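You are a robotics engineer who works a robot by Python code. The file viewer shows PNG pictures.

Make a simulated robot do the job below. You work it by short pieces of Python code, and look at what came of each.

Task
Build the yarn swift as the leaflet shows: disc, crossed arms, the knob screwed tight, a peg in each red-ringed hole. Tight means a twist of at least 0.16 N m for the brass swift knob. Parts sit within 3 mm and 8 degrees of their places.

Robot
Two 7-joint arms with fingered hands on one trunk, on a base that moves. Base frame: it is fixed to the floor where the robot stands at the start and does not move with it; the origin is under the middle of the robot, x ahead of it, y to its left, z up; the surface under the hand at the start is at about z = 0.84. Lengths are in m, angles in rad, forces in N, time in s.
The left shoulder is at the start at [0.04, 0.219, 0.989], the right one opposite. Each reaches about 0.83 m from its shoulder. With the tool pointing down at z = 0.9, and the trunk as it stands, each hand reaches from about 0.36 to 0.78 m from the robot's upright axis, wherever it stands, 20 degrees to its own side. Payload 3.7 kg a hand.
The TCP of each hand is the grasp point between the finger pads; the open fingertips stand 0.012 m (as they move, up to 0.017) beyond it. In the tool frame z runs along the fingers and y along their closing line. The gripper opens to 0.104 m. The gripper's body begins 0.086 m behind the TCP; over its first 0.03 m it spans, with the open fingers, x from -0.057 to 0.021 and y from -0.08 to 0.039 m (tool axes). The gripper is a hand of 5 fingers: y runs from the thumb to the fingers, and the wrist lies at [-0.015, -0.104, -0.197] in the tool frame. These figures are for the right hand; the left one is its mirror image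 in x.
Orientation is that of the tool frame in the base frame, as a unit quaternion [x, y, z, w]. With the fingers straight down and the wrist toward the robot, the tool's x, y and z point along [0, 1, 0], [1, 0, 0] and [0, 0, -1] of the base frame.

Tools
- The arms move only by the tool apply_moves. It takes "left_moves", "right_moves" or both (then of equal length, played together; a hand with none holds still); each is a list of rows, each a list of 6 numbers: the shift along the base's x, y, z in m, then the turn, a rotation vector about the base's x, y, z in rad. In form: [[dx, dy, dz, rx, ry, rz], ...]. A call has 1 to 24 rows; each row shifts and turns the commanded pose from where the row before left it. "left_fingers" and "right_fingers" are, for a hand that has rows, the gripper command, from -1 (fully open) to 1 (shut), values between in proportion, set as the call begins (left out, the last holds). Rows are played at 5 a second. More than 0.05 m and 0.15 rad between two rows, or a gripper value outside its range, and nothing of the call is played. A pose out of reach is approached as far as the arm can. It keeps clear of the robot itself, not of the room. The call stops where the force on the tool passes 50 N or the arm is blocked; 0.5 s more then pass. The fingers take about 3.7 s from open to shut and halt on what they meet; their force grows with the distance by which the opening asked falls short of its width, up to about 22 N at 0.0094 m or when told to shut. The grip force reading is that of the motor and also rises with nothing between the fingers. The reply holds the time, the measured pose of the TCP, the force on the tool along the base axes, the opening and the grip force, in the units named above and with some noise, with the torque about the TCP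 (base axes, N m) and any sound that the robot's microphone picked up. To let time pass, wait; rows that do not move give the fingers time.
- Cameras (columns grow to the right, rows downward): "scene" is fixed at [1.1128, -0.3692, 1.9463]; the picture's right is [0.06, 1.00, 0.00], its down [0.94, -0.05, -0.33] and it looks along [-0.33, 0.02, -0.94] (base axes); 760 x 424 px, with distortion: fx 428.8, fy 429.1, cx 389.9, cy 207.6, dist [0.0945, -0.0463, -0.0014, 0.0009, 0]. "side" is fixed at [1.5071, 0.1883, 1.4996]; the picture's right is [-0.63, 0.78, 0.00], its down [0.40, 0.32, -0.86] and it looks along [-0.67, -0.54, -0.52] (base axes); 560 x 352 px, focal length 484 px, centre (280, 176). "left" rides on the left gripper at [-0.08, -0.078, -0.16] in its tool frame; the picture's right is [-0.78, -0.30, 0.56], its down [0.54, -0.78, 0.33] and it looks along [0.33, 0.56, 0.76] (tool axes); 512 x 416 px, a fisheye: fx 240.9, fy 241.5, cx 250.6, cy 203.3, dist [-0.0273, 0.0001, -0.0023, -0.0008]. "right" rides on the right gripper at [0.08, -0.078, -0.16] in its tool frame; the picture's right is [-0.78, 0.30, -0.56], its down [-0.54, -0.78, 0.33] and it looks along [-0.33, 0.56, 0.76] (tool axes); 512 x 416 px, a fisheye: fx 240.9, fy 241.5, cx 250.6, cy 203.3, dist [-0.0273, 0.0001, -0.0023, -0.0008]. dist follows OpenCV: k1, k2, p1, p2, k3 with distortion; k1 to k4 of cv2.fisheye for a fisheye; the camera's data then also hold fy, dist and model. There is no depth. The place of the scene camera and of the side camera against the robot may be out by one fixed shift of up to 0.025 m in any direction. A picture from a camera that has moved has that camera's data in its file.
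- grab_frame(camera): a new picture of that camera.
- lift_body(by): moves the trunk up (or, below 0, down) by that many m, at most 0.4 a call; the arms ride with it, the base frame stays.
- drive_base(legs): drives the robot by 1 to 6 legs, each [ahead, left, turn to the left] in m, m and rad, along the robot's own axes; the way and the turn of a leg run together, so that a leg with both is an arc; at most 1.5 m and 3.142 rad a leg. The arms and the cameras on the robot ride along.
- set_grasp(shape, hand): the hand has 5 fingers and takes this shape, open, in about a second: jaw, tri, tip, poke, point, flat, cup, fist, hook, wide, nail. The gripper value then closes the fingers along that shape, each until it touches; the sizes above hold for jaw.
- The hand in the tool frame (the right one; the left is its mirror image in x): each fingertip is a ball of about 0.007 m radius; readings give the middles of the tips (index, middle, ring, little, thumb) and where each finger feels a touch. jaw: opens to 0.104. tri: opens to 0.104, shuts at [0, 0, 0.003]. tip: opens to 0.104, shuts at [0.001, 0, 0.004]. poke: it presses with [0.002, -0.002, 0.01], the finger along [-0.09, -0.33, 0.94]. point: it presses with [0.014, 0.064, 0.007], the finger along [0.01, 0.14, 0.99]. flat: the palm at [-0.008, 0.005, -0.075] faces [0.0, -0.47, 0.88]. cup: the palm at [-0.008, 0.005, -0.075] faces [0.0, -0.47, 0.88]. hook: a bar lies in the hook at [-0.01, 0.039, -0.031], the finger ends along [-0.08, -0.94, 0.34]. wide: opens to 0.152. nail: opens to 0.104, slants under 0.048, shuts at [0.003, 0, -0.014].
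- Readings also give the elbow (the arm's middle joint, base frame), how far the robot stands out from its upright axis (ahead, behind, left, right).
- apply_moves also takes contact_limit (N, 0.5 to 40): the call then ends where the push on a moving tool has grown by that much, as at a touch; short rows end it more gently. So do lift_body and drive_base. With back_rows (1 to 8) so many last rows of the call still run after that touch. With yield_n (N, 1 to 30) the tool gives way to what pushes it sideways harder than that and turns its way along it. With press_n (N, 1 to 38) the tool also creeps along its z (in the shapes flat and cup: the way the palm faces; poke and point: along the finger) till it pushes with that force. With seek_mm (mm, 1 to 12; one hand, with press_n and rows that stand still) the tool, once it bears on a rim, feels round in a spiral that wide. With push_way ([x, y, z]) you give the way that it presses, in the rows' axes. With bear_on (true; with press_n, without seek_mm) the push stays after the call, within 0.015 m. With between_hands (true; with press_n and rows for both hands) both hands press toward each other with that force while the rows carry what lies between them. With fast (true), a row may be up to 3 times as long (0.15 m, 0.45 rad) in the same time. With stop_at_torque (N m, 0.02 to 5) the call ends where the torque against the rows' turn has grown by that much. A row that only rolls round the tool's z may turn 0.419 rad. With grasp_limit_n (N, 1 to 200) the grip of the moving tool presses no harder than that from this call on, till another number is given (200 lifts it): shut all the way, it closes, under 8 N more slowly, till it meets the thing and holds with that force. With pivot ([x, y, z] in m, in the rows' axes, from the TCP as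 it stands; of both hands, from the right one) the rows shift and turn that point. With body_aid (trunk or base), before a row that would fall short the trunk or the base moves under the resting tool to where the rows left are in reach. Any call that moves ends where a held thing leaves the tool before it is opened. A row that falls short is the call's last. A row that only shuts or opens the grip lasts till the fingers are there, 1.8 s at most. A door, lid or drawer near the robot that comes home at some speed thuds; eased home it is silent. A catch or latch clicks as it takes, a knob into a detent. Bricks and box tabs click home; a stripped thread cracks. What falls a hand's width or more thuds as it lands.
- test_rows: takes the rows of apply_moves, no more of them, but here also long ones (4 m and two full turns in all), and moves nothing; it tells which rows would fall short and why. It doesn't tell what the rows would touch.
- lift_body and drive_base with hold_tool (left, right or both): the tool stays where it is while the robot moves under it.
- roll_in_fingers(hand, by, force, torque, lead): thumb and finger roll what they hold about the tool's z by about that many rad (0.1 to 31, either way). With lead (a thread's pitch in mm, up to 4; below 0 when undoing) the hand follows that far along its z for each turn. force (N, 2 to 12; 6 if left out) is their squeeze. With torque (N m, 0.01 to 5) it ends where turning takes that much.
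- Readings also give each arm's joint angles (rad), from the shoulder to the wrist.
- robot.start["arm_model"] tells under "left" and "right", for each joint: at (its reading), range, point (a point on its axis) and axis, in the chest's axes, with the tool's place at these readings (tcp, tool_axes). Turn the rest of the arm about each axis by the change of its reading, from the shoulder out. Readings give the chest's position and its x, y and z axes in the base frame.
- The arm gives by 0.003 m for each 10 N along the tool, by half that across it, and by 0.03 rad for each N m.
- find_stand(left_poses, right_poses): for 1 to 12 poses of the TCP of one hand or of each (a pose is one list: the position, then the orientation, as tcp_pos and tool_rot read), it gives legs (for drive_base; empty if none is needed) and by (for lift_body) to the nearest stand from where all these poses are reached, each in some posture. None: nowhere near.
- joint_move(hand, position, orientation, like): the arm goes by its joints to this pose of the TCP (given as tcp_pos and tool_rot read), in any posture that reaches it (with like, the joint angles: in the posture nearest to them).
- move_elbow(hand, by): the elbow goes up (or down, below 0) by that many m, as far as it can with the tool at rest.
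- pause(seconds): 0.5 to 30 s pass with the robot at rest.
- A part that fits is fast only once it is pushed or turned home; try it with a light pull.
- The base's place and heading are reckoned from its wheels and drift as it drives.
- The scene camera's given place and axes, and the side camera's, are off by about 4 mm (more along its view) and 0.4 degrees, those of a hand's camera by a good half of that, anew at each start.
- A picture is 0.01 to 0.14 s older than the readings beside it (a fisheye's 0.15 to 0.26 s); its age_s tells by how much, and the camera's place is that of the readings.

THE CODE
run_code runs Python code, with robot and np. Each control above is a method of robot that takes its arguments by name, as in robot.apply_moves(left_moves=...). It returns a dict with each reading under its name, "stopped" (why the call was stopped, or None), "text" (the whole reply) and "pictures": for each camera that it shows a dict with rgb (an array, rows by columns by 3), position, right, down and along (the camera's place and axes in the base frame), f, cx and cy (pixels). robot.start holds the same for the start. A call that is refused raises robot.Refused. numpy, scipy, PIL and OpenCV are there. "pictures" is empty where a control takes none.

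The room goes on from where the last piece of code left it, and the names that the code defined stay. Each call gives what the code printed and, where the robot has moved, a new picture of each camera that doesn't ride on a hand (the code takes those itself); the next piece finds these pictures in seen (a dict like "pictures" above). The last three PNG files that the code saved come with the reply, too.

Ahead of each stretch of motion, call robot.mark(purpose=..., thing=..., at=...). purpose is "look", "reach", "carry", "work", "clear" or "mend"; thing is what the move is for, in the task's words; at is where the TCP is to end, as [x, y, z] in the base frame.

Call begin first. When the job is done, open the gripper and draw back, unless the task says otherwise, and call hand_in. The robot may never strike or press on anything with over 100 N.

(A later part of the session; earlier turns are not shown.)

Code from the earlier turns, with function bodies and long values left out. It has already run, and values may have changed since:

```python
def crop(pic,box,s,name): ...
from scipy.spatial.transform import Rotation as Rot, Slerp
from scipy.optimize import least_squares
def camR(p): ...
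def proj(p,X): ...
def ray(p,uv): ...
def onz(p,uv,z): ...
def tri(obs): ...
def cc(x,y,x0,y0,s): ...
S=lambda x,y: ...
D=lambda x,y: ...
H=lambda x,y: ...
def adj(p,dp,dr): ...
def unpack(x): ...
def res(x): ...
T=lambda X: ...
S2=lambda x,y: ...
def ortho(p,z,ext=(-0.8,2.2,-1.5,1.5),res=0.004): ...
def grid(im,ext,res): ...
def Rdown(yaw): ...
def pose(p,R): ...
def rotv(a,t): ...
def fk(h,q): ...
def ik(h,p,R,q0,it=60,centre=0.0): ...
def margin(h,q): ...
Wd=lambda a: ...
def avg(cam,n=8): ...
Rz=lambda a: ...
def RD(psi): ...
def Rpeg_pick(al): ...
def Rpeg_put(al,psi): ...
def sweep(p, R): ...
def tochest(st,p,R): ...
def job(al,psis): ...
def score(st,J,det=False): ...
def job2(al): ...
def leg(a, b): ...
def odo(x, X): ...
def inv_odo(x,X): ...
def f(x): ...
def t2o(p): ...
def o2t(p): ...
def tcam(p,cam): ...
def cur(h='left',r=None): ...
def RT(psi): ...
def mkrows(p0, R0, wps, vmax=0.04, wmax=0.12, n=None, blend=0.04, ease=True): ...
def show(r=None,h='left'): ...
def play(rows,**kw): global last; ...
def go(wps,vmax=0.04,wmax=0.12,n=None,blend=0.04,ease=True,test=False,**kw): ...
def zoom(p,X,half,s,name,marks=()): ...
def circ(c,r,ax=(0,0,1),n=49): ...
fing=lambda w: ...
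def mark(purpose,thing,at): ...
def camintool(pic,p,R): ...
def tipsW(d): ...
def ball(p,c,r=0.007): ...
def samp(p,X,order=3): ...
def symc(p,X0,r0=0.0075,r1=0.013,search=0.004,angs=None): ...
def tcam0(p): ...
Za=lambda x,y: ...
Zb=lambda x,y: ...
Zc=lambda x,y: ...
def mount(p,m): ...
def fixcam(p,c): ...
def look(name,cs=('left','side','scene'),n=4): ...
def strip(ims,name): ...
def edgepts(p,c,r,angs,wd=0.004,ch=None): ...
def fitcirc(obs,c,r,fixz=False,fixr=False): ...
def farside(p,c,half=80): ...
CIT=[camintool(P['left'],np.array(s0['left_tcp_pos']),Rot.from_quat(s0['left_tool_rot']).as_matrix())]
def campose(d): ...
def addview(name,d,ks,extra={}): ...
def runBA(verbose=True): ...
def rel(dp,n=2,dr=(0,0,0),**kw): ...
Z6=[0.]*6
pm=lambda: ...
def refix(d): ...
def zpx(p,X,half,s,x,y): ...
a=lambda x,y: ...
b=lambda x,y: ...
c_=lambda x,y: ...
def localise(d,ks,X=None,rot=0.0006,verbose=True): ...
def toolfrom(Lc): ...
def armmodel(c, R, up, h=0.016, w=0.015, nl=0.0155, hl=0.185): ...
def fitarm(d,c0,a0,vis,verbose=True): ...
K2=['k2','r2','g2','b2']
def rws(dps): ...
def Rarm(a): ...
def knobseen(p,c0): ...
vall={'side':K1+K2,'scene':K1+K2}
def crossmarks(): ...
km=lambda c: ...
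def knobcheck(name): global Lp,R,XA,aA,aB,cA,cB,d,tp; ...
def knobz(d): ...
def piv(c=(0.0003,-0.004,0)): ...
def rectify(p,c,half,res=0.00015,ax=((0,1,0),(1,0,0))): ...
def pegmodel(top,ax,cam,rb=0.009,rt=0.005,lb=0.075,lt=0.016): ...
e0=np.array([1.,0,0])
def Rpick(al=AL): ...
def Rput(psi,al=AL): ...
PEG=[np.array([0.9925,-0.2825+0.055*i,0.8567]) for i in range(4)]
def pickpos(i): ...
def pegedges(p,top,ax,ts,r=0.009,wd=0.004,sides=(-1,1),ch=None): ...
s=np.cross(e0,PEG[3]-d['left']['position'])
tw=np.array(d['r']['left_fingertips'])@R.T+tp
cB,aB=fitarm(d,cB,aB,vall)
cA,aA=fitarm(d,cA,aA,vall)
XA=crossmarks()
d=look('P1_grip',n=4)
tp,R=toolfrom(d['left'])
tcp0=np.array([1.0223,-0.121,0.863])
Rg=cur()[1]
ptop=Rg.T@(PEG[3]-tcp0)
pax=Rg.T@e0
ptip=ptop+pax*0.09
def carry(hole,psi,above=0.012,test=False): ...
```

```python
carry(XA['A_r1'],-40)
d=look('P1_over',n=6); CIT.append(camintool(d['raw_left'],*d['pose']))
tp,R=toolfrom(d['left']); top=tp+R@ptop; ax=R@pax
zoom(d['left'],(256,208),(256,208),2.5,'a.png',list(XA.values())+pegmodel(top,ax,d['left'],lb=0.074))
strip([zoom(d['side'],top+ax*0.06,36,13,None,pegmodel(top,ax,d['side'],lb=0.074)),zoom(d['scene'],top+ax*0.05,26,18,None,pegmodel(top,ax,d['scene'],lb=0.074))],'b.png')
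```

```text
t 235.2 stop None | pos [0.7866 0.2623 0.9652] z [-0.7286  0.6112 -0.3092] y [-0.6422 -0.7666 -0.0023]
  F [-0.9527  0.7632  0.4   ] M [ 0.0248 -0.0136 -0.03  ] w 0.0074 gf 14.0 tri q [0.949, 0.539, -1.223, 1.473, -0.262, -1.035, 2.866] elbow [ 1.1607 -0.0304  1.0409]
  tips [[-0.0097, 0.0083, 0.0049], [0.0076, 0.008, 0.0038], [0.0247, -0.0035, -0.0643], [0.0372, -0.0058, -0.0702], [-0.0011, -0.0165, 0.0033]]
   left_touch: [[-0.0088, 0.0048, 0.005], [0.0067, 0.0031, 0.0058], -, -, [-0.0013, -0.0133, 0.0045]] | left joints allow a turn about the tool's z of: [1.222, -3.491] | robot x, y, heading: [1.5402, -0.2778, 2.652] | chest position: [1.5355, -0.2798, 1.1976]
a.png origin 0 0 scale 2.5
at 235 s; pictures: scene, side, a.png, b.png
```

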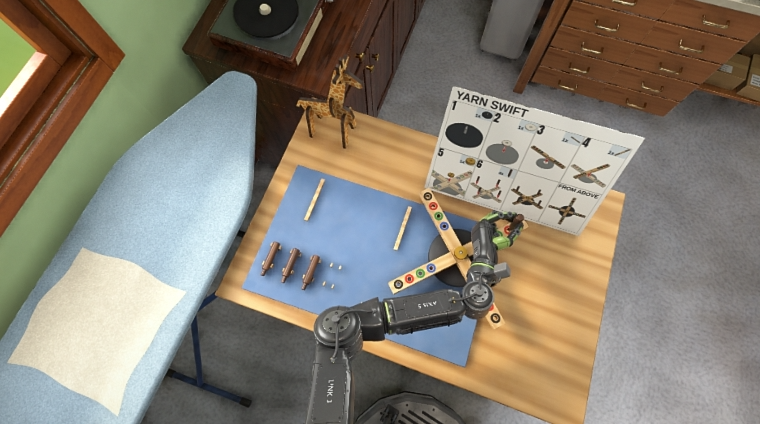

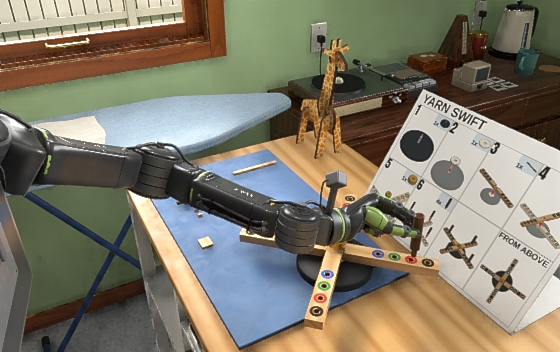

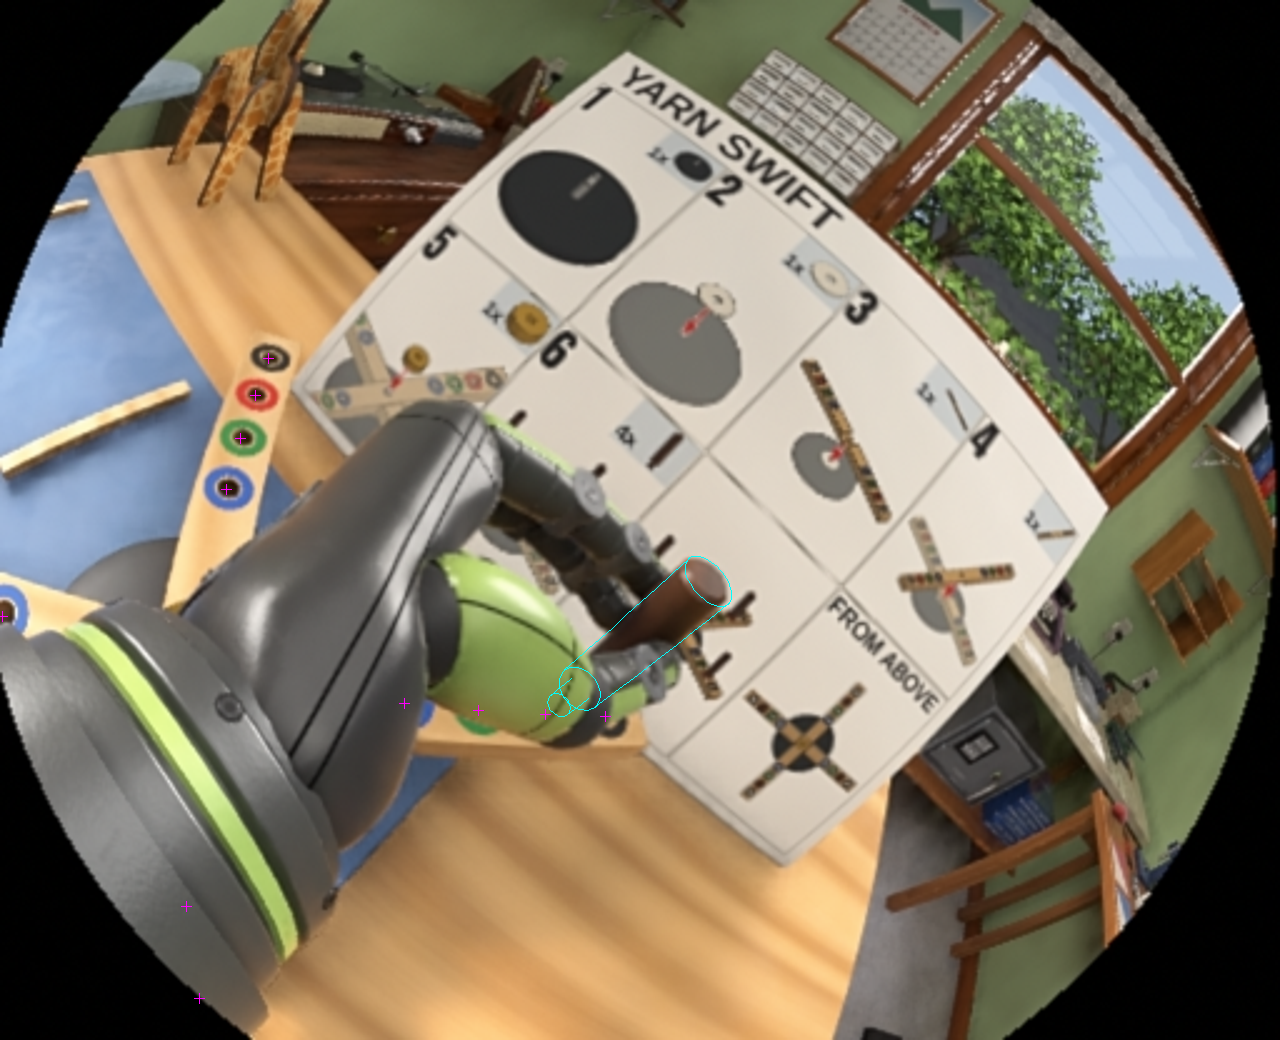

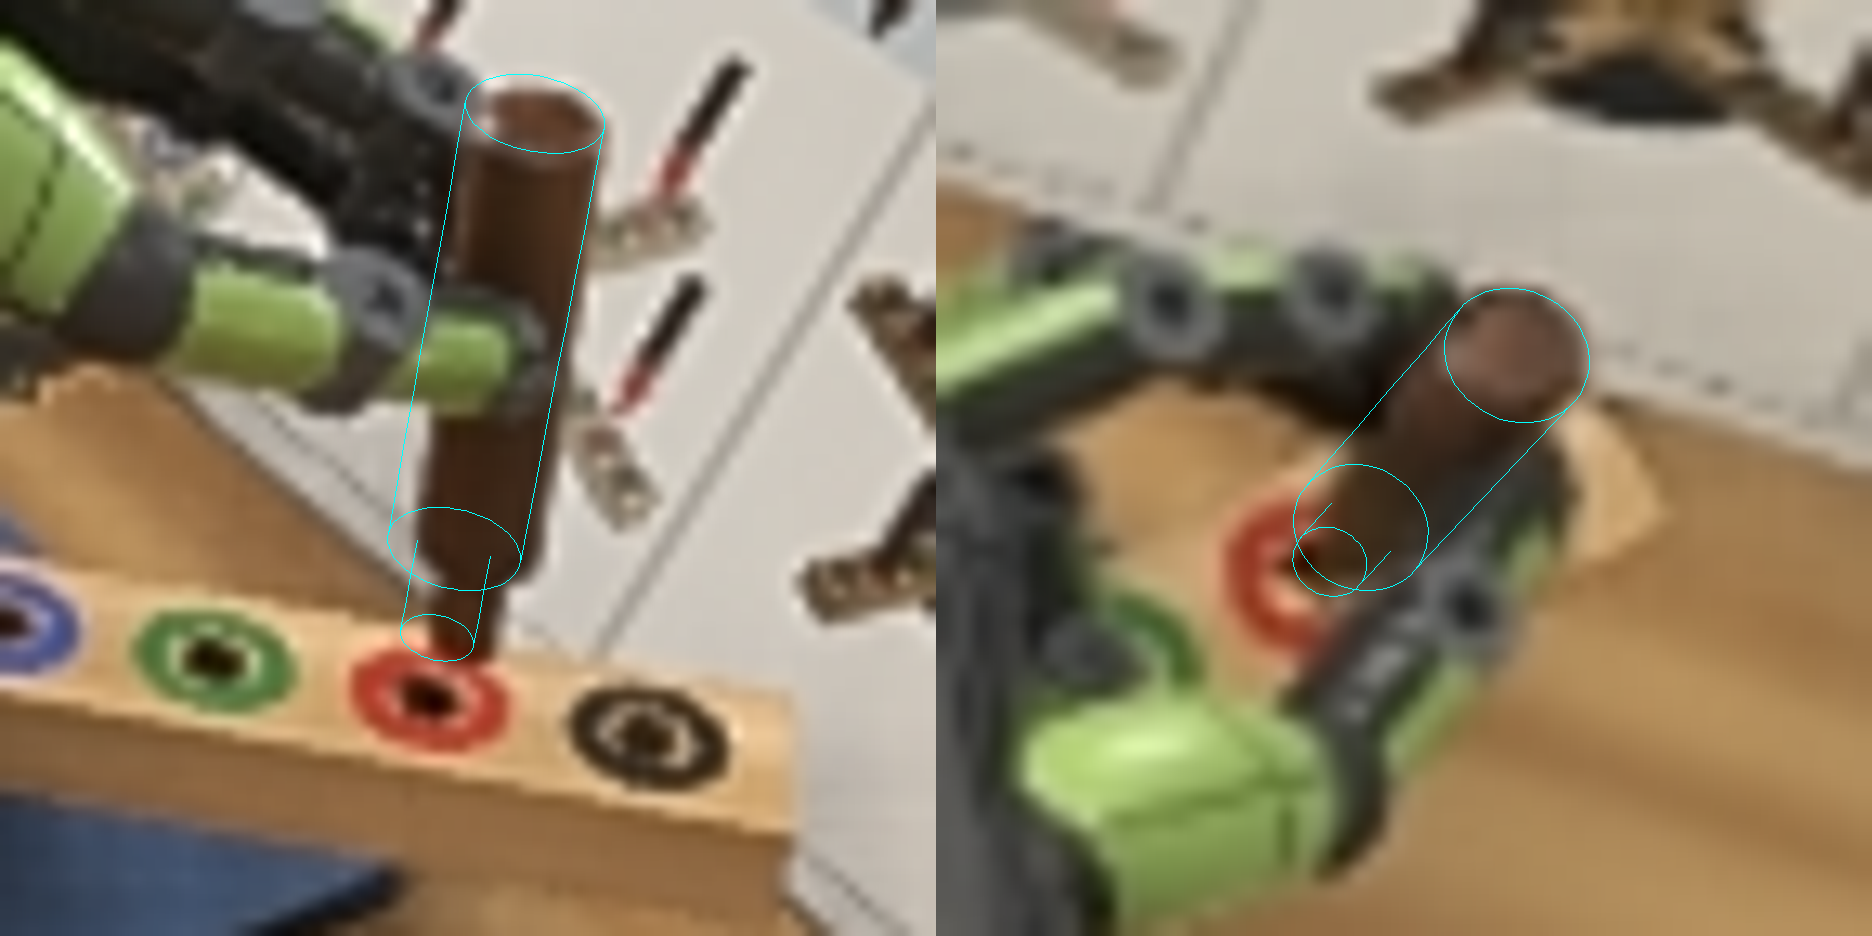

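```python
def fitpeg(d,top,ax,spec,pts_=(),verbose=True,its=3):
    # spec: (cam, side, t0, t1, radius); pts_: (cam, t, uv, sigma_px)
    top=np.array(top,float); ax=np.array(ax,float); top0=top.copy(); ax0=ax.copy()
    for it in range(its):
        ob=[]
        for j,(c,sg,t0,t1,r) in enumerate(spec):
            p=d[c]
            for t,sg_,off in pegedges(p,top,ax,np.arange(t0,t1+1e-6,0.002),r,0.0045 if it==0 else 0.003,sides=(sg,)):
                cc_=top+ax*t; s=np.cross(ax,cc_-p['position']); s/=np.linalg.norm(s); v=cc_+s*(sg*r+off)-p['position']
                ob.append((p['position'],v/np.linalg.norm(v),sg*r,0.0002 if c=='L' else 0.0005,j))
        O=np.array([o[0] for o in ob]); V=np.array([o[1] for o in ob]); Rr=np.array([o[2] for o in ob]); Sg=np.array([o[3] for o in ob]); Jx=np.array([o[4] for o in ob])
        def un(x): a=np.array([x[3],x[4],-1.]); return x[:3],a/np.linalg.norm(a)
        def f(x):
            t_,a=un(x); n_=np.cross(a,V); n_/=np.linalg.norm(n_,axis=1)[:,None]
            r_=[(((O-t_)*n_).sum(1)-Rr)/Sg,(t_-top0)/[0.003,0.003,0.001],(a-ax0)/0.08]
            r_+=[(proj(d[c],t_+a*t)[0]-uv)/sg for c,t,uv,sg in pts_]
            return np.concatenate(r_)
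        s=least_squares(f,[*top,ax[0]/-ax[2],ax[1]/-ax[2]],loss='soft_l1',x_scale=0.001); top,ax=un(s.x)
    if verbose:
        cov=np.linalg.inv(s.jac.T@s.jac); Jt=np.array([[1,0,0,0.09,0],[0,1,0,0,0.09]])
        print('top',top,'tilt deg',np.round(np.degrees(ax[:2]),2),'tip',top+ax*0.09,'+-',np.round(np.sqrt(np.diag(Jt@cov@Jt.T))*1000,2))
        print([(spec[j][0],spec[j][1],round(float((s.fun[:len(ob)]*Sg)[Jx==j].mean()*1000),2),round(float((s.fun[:len(ob)]*Sg)[Jx==j].std()*1000),2)) for j in range(len(spec))])
    return top,ax
def pegview(d,top,ax,hole,name='b.png',ov=True):
    m=lambda c:(pegmodel(top,ax,d[c],lb=0.074)+[circ(hole,0.005)]) if ov else []
    strip([zoom(d['L'],top+ax*0.025,(38,42),10,None,m('L')),zoom(d['side'],top+ax*0.052,(19,30),14,None,m('side')),zoom(d['scene'],top+ax*0.05,(15,21),20,None,m('scene'))],name)
Lp=localise(d,['B_'+k for k in K2],XA); tp,R=toolfrom(Lp); print(tp)
top=tp+R@ptop; ax=R@pax
for c in('L','side','scene'):
    s=np.cross(ax,top-d[c]['position']); s/=np.linalg.norm(s); print(c,proj(d[c],top+s*0.009)-proj(d[c],top))
```

```text
loc [ 1.49  0.27  0.3  -0.04  0.01  0.13] res 0.13
[0.7873 0.2621 0.9665]
L [[7.8237 9.1528]]
side [[5.3558 1.0349]]
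scene [[3.1875 2.588 ]]
at 235 s; pictures: none, as the robot has not moved
```

```python
spec=[('L',-1,0.004,0.05,0.009),('L',1,0.004,0.024,0.009),('side',1,0.004,0.07,0.009),('side',-1,0.058,0.068,0.009),('side',1,0.082,0.086,0.005),('side',-1,0.082,0.086,0.005),('scene',-1,0.05,0.062,0.009),('scene',1,0.002,0.012,0.009)]
top1,ax1=fitpeg(d,top,ax+R[:,2]*0.03,spec)
pegview(d,top1,ax1,XA['A_r1']); pegview(d,top1,ax1,XA['A_r1'],'c.png',False)
```

```text
top [0.7824 0.2682 0.9963] tilt deg [-0.61  1.93] tip [0.7814 0.2713 0.9063] +- [0.42 0.33]
[('L', -1, -0.08, 0.54), ('L', 1, 0.93, 1.42), ('side', 1, -0.08, 0.29), ('side', -1, 0.59, 0.23), ('side', 1, -0.2, 0.14), ('side', -1, 0.18, 0.16), ('scene', -1, -0.54, 1.67), ('scene', 1, -0.08, 0.12)]
at 235 s; pictures: b.png, c.png
```

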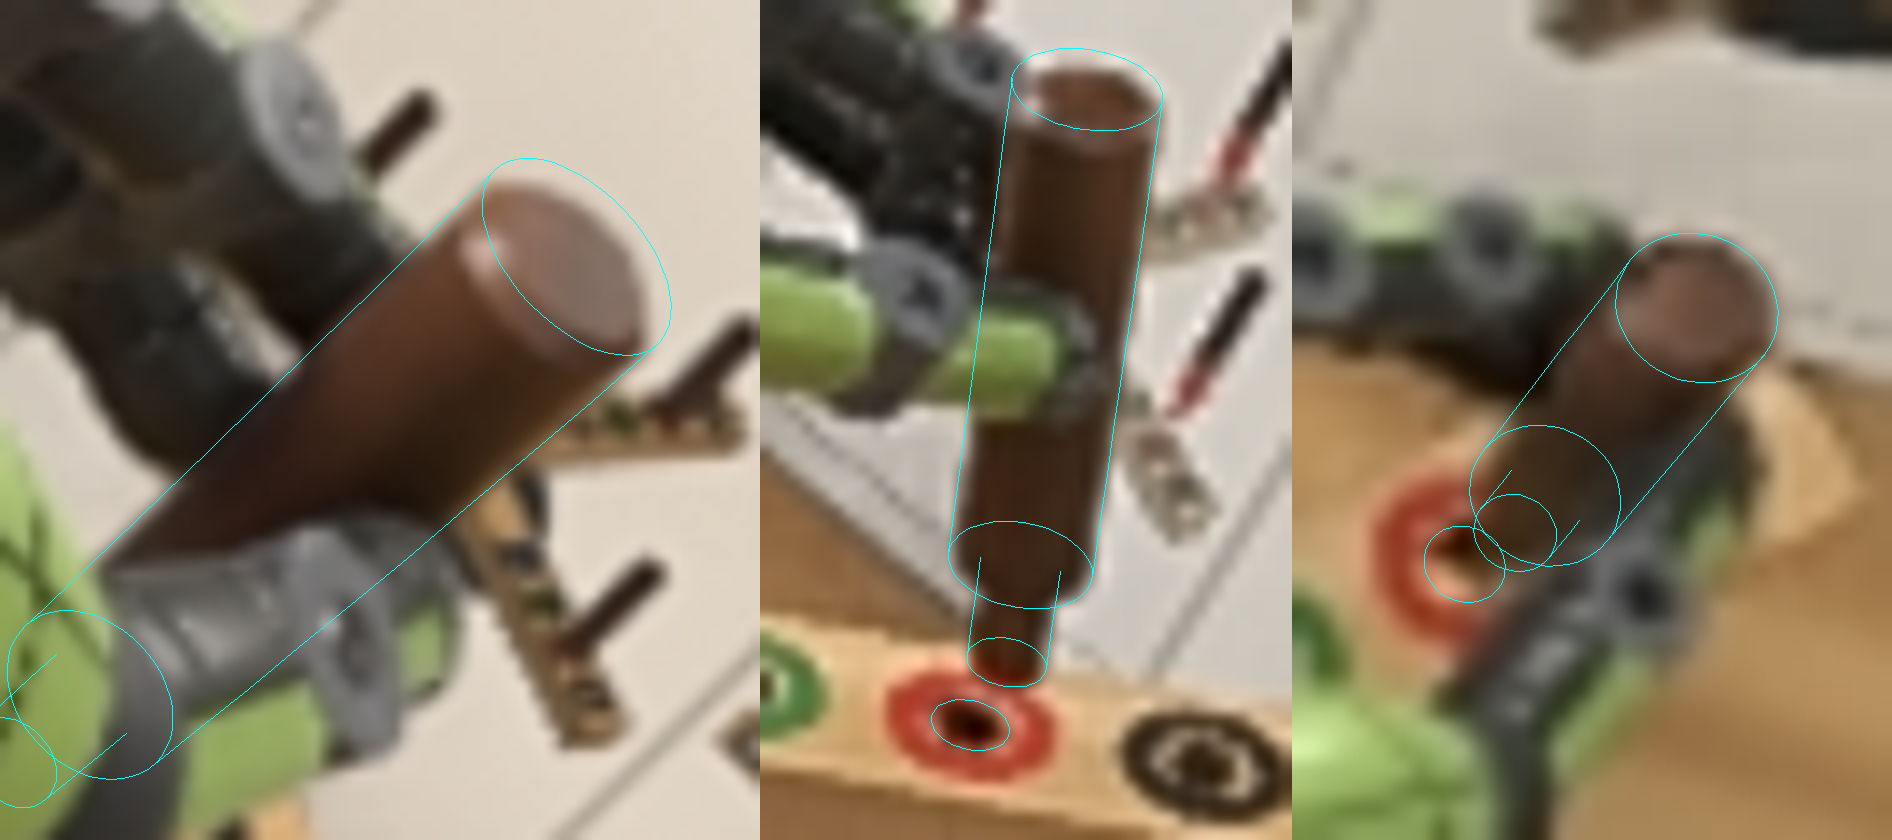

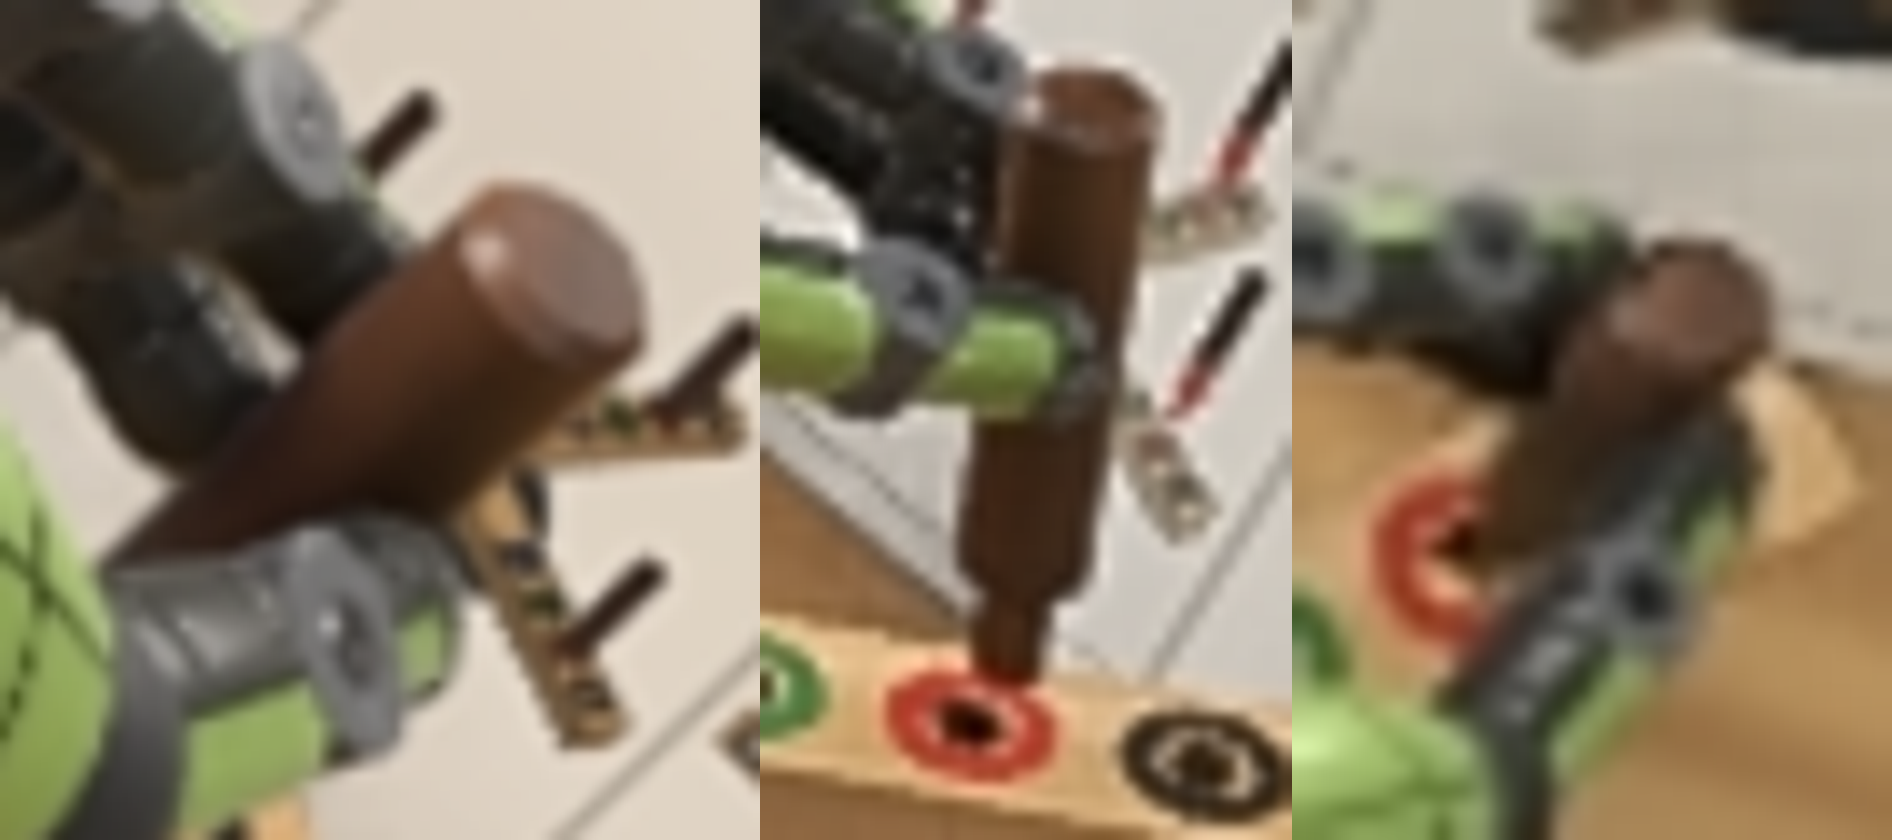

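```python
def vpx(d,top,ax,c,x,y):
    if c=='L': return zpx(d['L'],top+ax*0.025,(38,42),10,x,y)
    if c=='side': return zpx(d['side'],top+ax*0.052,(19,30),14,x-760,y)
    return zpx(d['scene'],top+ax*0.05,(15,21),20,x-1292,y)
pp=[(c,0.0,vpx(d,top1,ax1,c,x,y),0.25) for c,x,y in(('L',568,264),('side',1090,100),('scene',1693,304))]
print(tri([(d[c],uv) for c,_,uv,_ in pp]))
spec=[('L',-1,0.004,0.012,0.009),('L',-1,0.048,0.058,0.009),('L',1,0.004,0.012,0.009),('side',1,0.004,0.07,0.0088),('side',-1,0.058,0.068,0.0088),('side',1,0.082,0.086,0.0048),('side',-1,0.082,0.086,0.0048),('scene',1,0.002,0.012,0.009)]
top2,ax2=fitpeg(d,top1-[0,0,0.001],ax1,spec,pp)
pegview(d,top2,ax2,XA['A_r1']); print(R.T@(top2-tp),R.T@ax2)
```

```text
(array([0.7814, 0.2682, 0.9943]), [array([-0.2, -0.1]), array([ 0.1, -0. ]), array([0. , 0.1])])
top [0.782  0.2684 0.9948] tilt deg [-0.05  2.11] tip [0.7819 0.2717 0.9048] +- [0.27 0.16]
[('L', -1, 0.01, 0.3), ('L', -1, -0.0, 0.05), ('L', 1, 0.81, 1.31), ('side', 1, -0.06, 0.25), ('side', -1, 0.28, 0.15), ('side', 1, -0.08, 0.09), ('side', -1, -0.01, 0.11), ('scene', 1, -0.13, 0.13)]
[-0.0294 -0.0015 -0.001 ] [ 0.9428 -0.025   0.3326]
at 235 s; pictures: b.png
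```

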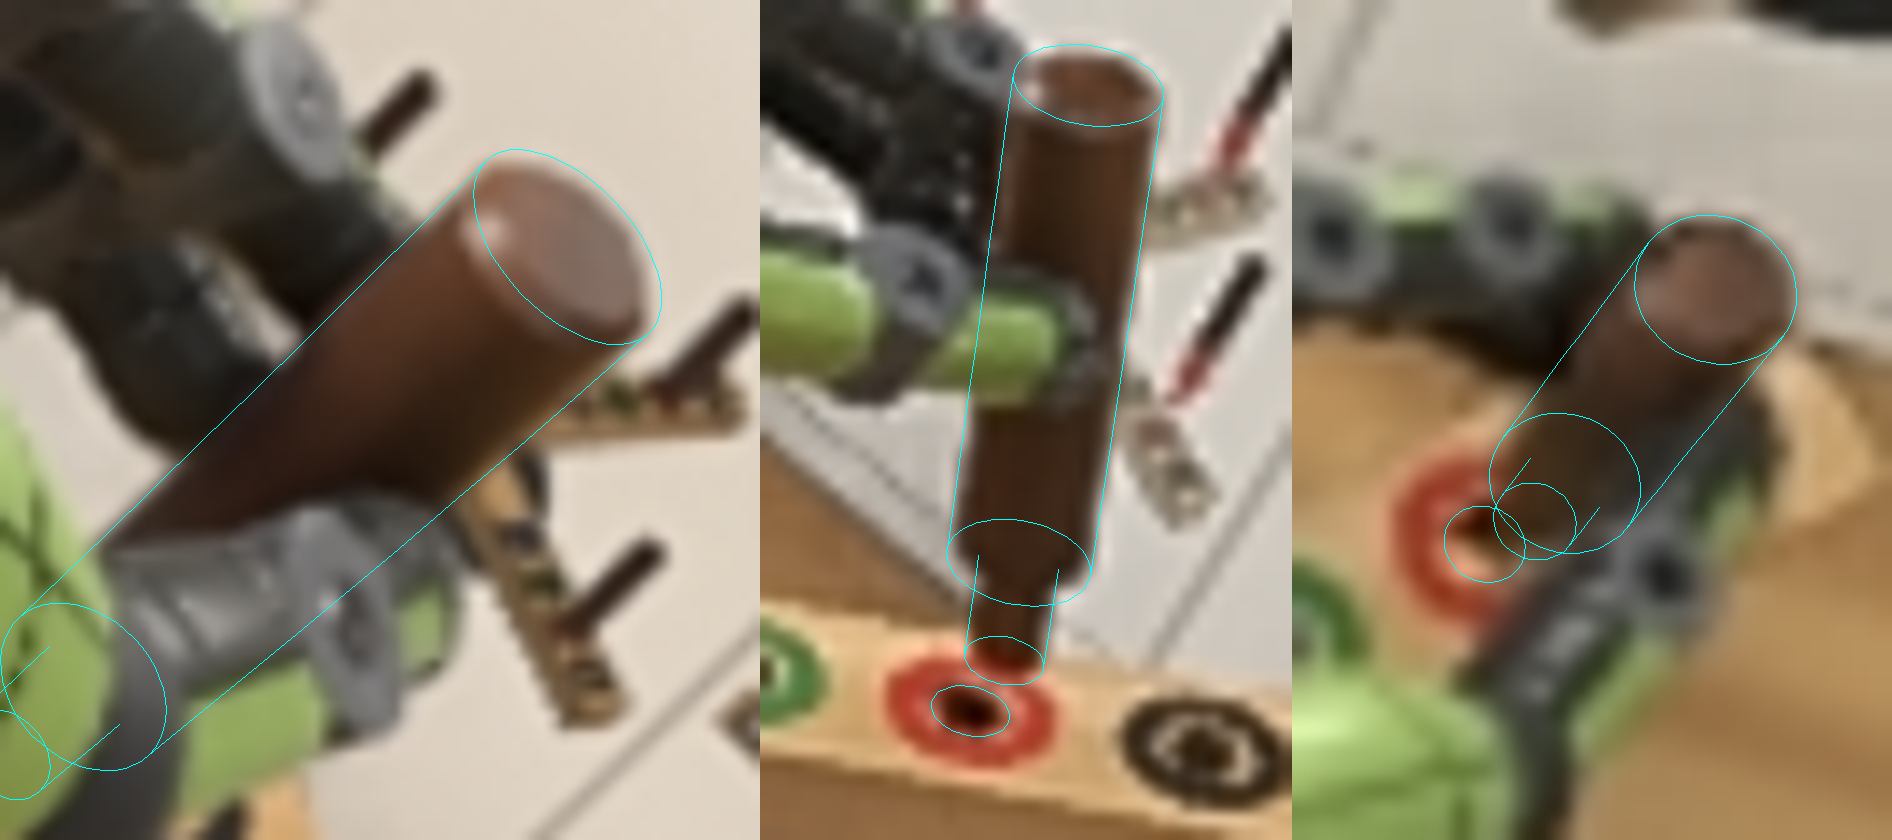

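```python
PL=0.0885
def pegview(d,top,ax,hole,name='b.png',ov=True):
    m=lambda c:(pegmodel(top,ax,d[c],lb=0.0725)+[circ(hole,0.005)]) if ov else []
    strip([zoom(d['L'],top+ax*0.025,(38,42),10,None,m('L')),zoom(d['side'],top+ax*0.052,(19,30),14,None,m('side')),zoom(d['scene'],top+ax*0.05,(15,21),20,None,m('scene'))],name)
def align(top,ax,tp,hole,above=0.0025,n=3,**kw):
    dr=np.cross(ax,[0,0,-1.]); Rr=Rot.from_rotvec(dr).as_matrix(); tip=top+ax*PL
    dp=hole+[0,0,above]+Rr@(tp-tip)-tp; print('dp',dp,'dr',dr)
    rel(dp,n,dr=dr,**kw)
ptop1,pax1=R.T@(top2-tp),R.T@ax2
align(top2,ax2,tp,XA['A_r1'])
d=look('P1_near',n=6); CIT.append(camintool(d['raw_left'],*d['pose']))
Lp=localise(d,['B_'+k for k in K2],XA); tp,R=toolfrom(Lp); top=tp+R@ptop1; ax=R@pax1; print(tp,'pred tip',top+ax*PL-XA['A_r1'])
spec=[('L',-1,0.004,0.012,0.009),('L',-1,0.048,0.058,0.009),('L',1,0.004,0.008,0.009),('side',1,0.004,0.066,0.0088),('side',-1,0.058,0.066,0.0088),('scene',1,0.002,0.012,0.009)]
top2,ax2=fitpeg(d,top,ax,spec); print(top2+ax2*PL-XA['A_r1'])
pegview(d,top2,ax2,XA['A_r1']);pegview(d,top2,ax2,XA['A_r1'],'c.png',False)
```

```text
dp [ 0.0008 -0.001  -0.0094] dr [-0.0367 -0.0008 -0.    ]
t 236.2 stop None | pos [0.7872 0.2622 0.9572] z [-0.7246  0.602  -0.3353] y [-0.6447 -0.7641  0.0214]
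  F [-0.0327  0.824  -0.7   ] M [-0.018  0.026  0.   ] w 0.0072 gf 13.9 tri q [0.88, 0.511, -1.131, 1.459, -0.302, -1.019, 2.775] elbow [ 1.1699 -0.0248  1.0235]
  tips [[-0.0097, 0.0083, 0.0049], [0.0076, 0.008, 0.0038], [0.0247, -0.0035, -0.0643], [0.0372, -0.0058, -0.0702], [-0.0011, -0.0165, 0.0033]]
   left_touch: [[-0.0095, 0.0048, 0.005], [0.0066, 0.0031, 0.0065], -, -, [-0.0019, -0.0117, 0.0053]] | left joints allow a turn about the tool's z of: [1.222, -3.491] | robot x, y, heading: [1.5402, -0.2778, 2.652] | chest position: [1.535, -0.2795, 1.1989]
loc [ 1.1   0.43  0.84 -0.07  0.05  0.09] res 0.11
[0.7872 0.2614 0.9573] pred tip [-0.0007  0.0004  0.0027]
top [0.7844 0.2698 0.9853] tilt deg [-1.88 -1.18] tip [0.7815 0.268  0.8954] +- [0.42 0.21]
[('L', -1, -1.26, 1.41), ('L', -1, 0.01, 0.1), ('L', 1, 1.07, 0.73), ('side', 1, -0.01, 0.31), ('side', -1, 0.35, 0.21), ('scene', 1, -0.59, 2.43)]
[-0.0013 -0.0005  0.0028]
at 236 s; pictures: scene, side, b.png, c.png
```

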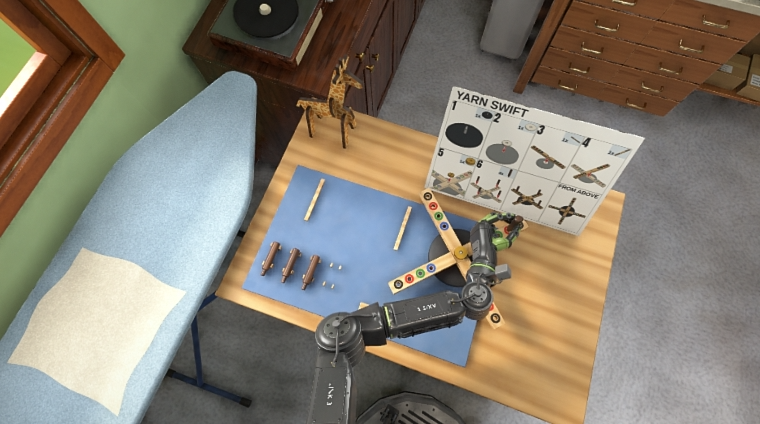

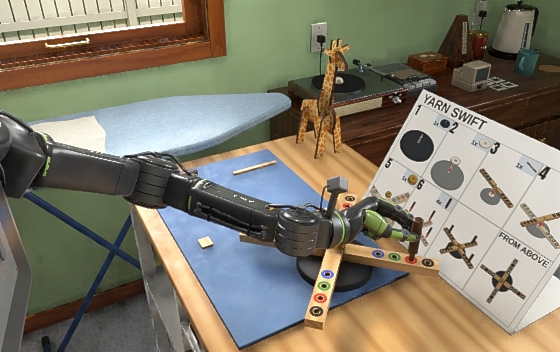

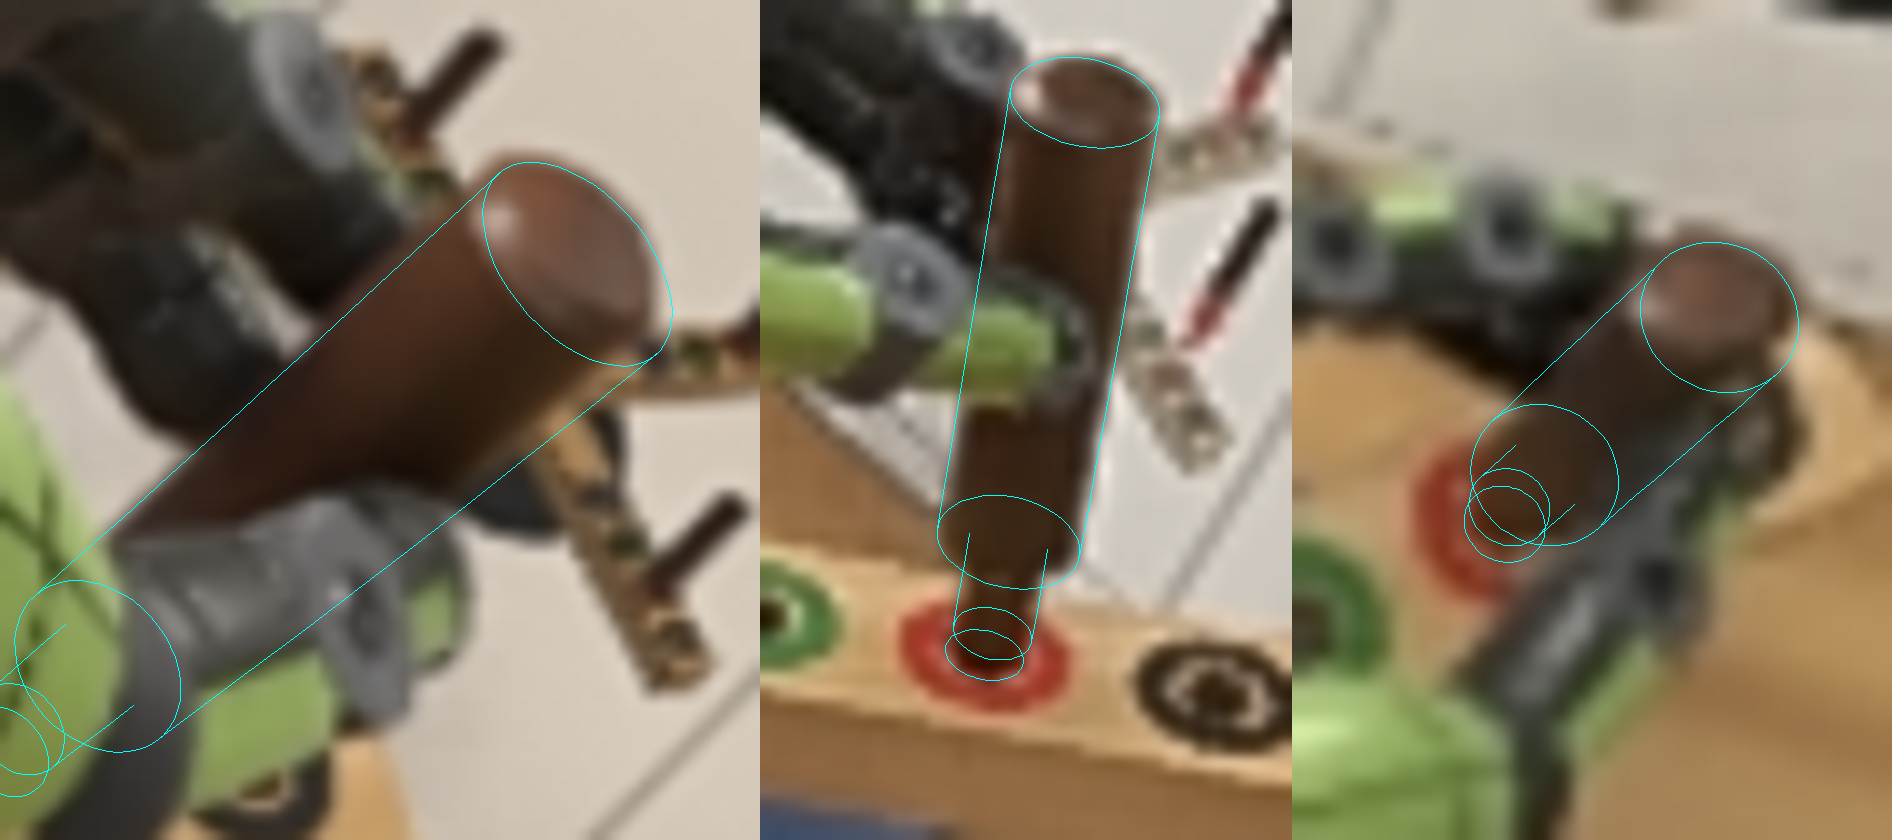

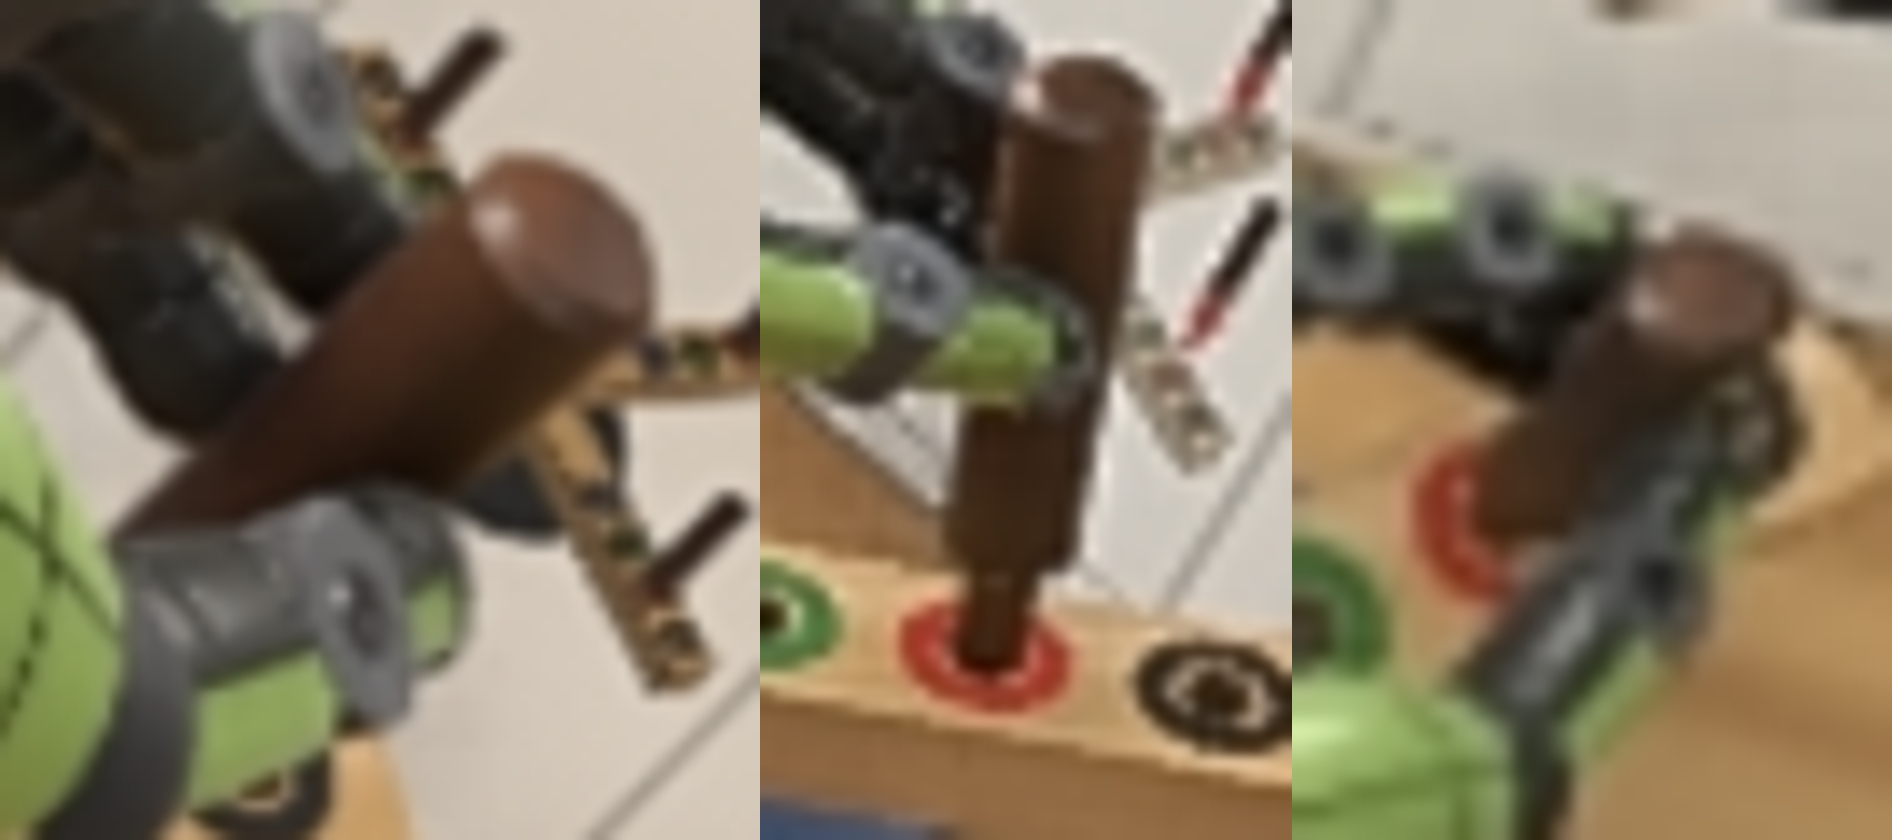

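```python
play(rws([[0.0007,-0.0003,-0.0012]]+[[0,0,-0.003]]*6),contact_limit=4.0)
def pegcheck(name,hole,ks):
    global d,Lp,tp,R,top,ax
    d=look(name,n=4); CIT.append(camintool(d['raw_left'],*d['pose']))
    Lp=localise(d,ks,XA); tp,R=toolfrom(Lp); top=tp+R@ptop1; ax=R@pax1; print(tp,'pred tip',top+ax*PL-hole,'tilt',np.degrees(ax[:2]))
    pegview(d,top,ax,hole);pegview(d,top,ax,hole,'c.png',False)
pegcheck('P1_in',XA['A_r1'],['B_'+k for k in K2])
```

```text
t 238.0 stop None | pos [0.7871 0.2615 0.9376] z [-0.7246  0.602  -0.3353] y [-0.6447 -0.7641  0.0214]
  F [0.2598 0.1802 0.    ] M [-0.0169  0.0576 -0.03  ] w 0.0072 gf 14.2 tri q [0.735, 0.431, -0.929, 1.417, -0.407, -0.939, 2.662] elbow [ 1.1898 -0.0064  0.988 ]
  tips [[-0.0097, 0.0083, 0.0049], [0.008, 0.0063, 0.0041], [0.0247, -0.0035, -0.0643], [0.0372, -0.0058, -0.0702], [-0.0011, -0.0165, 0.0033]]
   left_touch: [[-0.0094, 0.0043, 0.005], [0.008, 0.0032, 0.0061], -, -, [-0.0006, -0.0132, 0.0045]] | left joints allow a turn about the tool's z of: [1.047, -3.491] | robot x, y, heading: [1.5402, -0.2778, 2.652] | chest position: [1.5352, -0.2795, 1.1988]
loc [ 0.27 -0.59  2.66 -0.12  0.07  0.28] res 0.39
[0.7895 0.2615 0.9403] pred tip [ 0.0015  0.0004 -0.0143] tilt [0.1469 0.0413]
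at 238 s; pictures: scene, side, b.png, c.png
```

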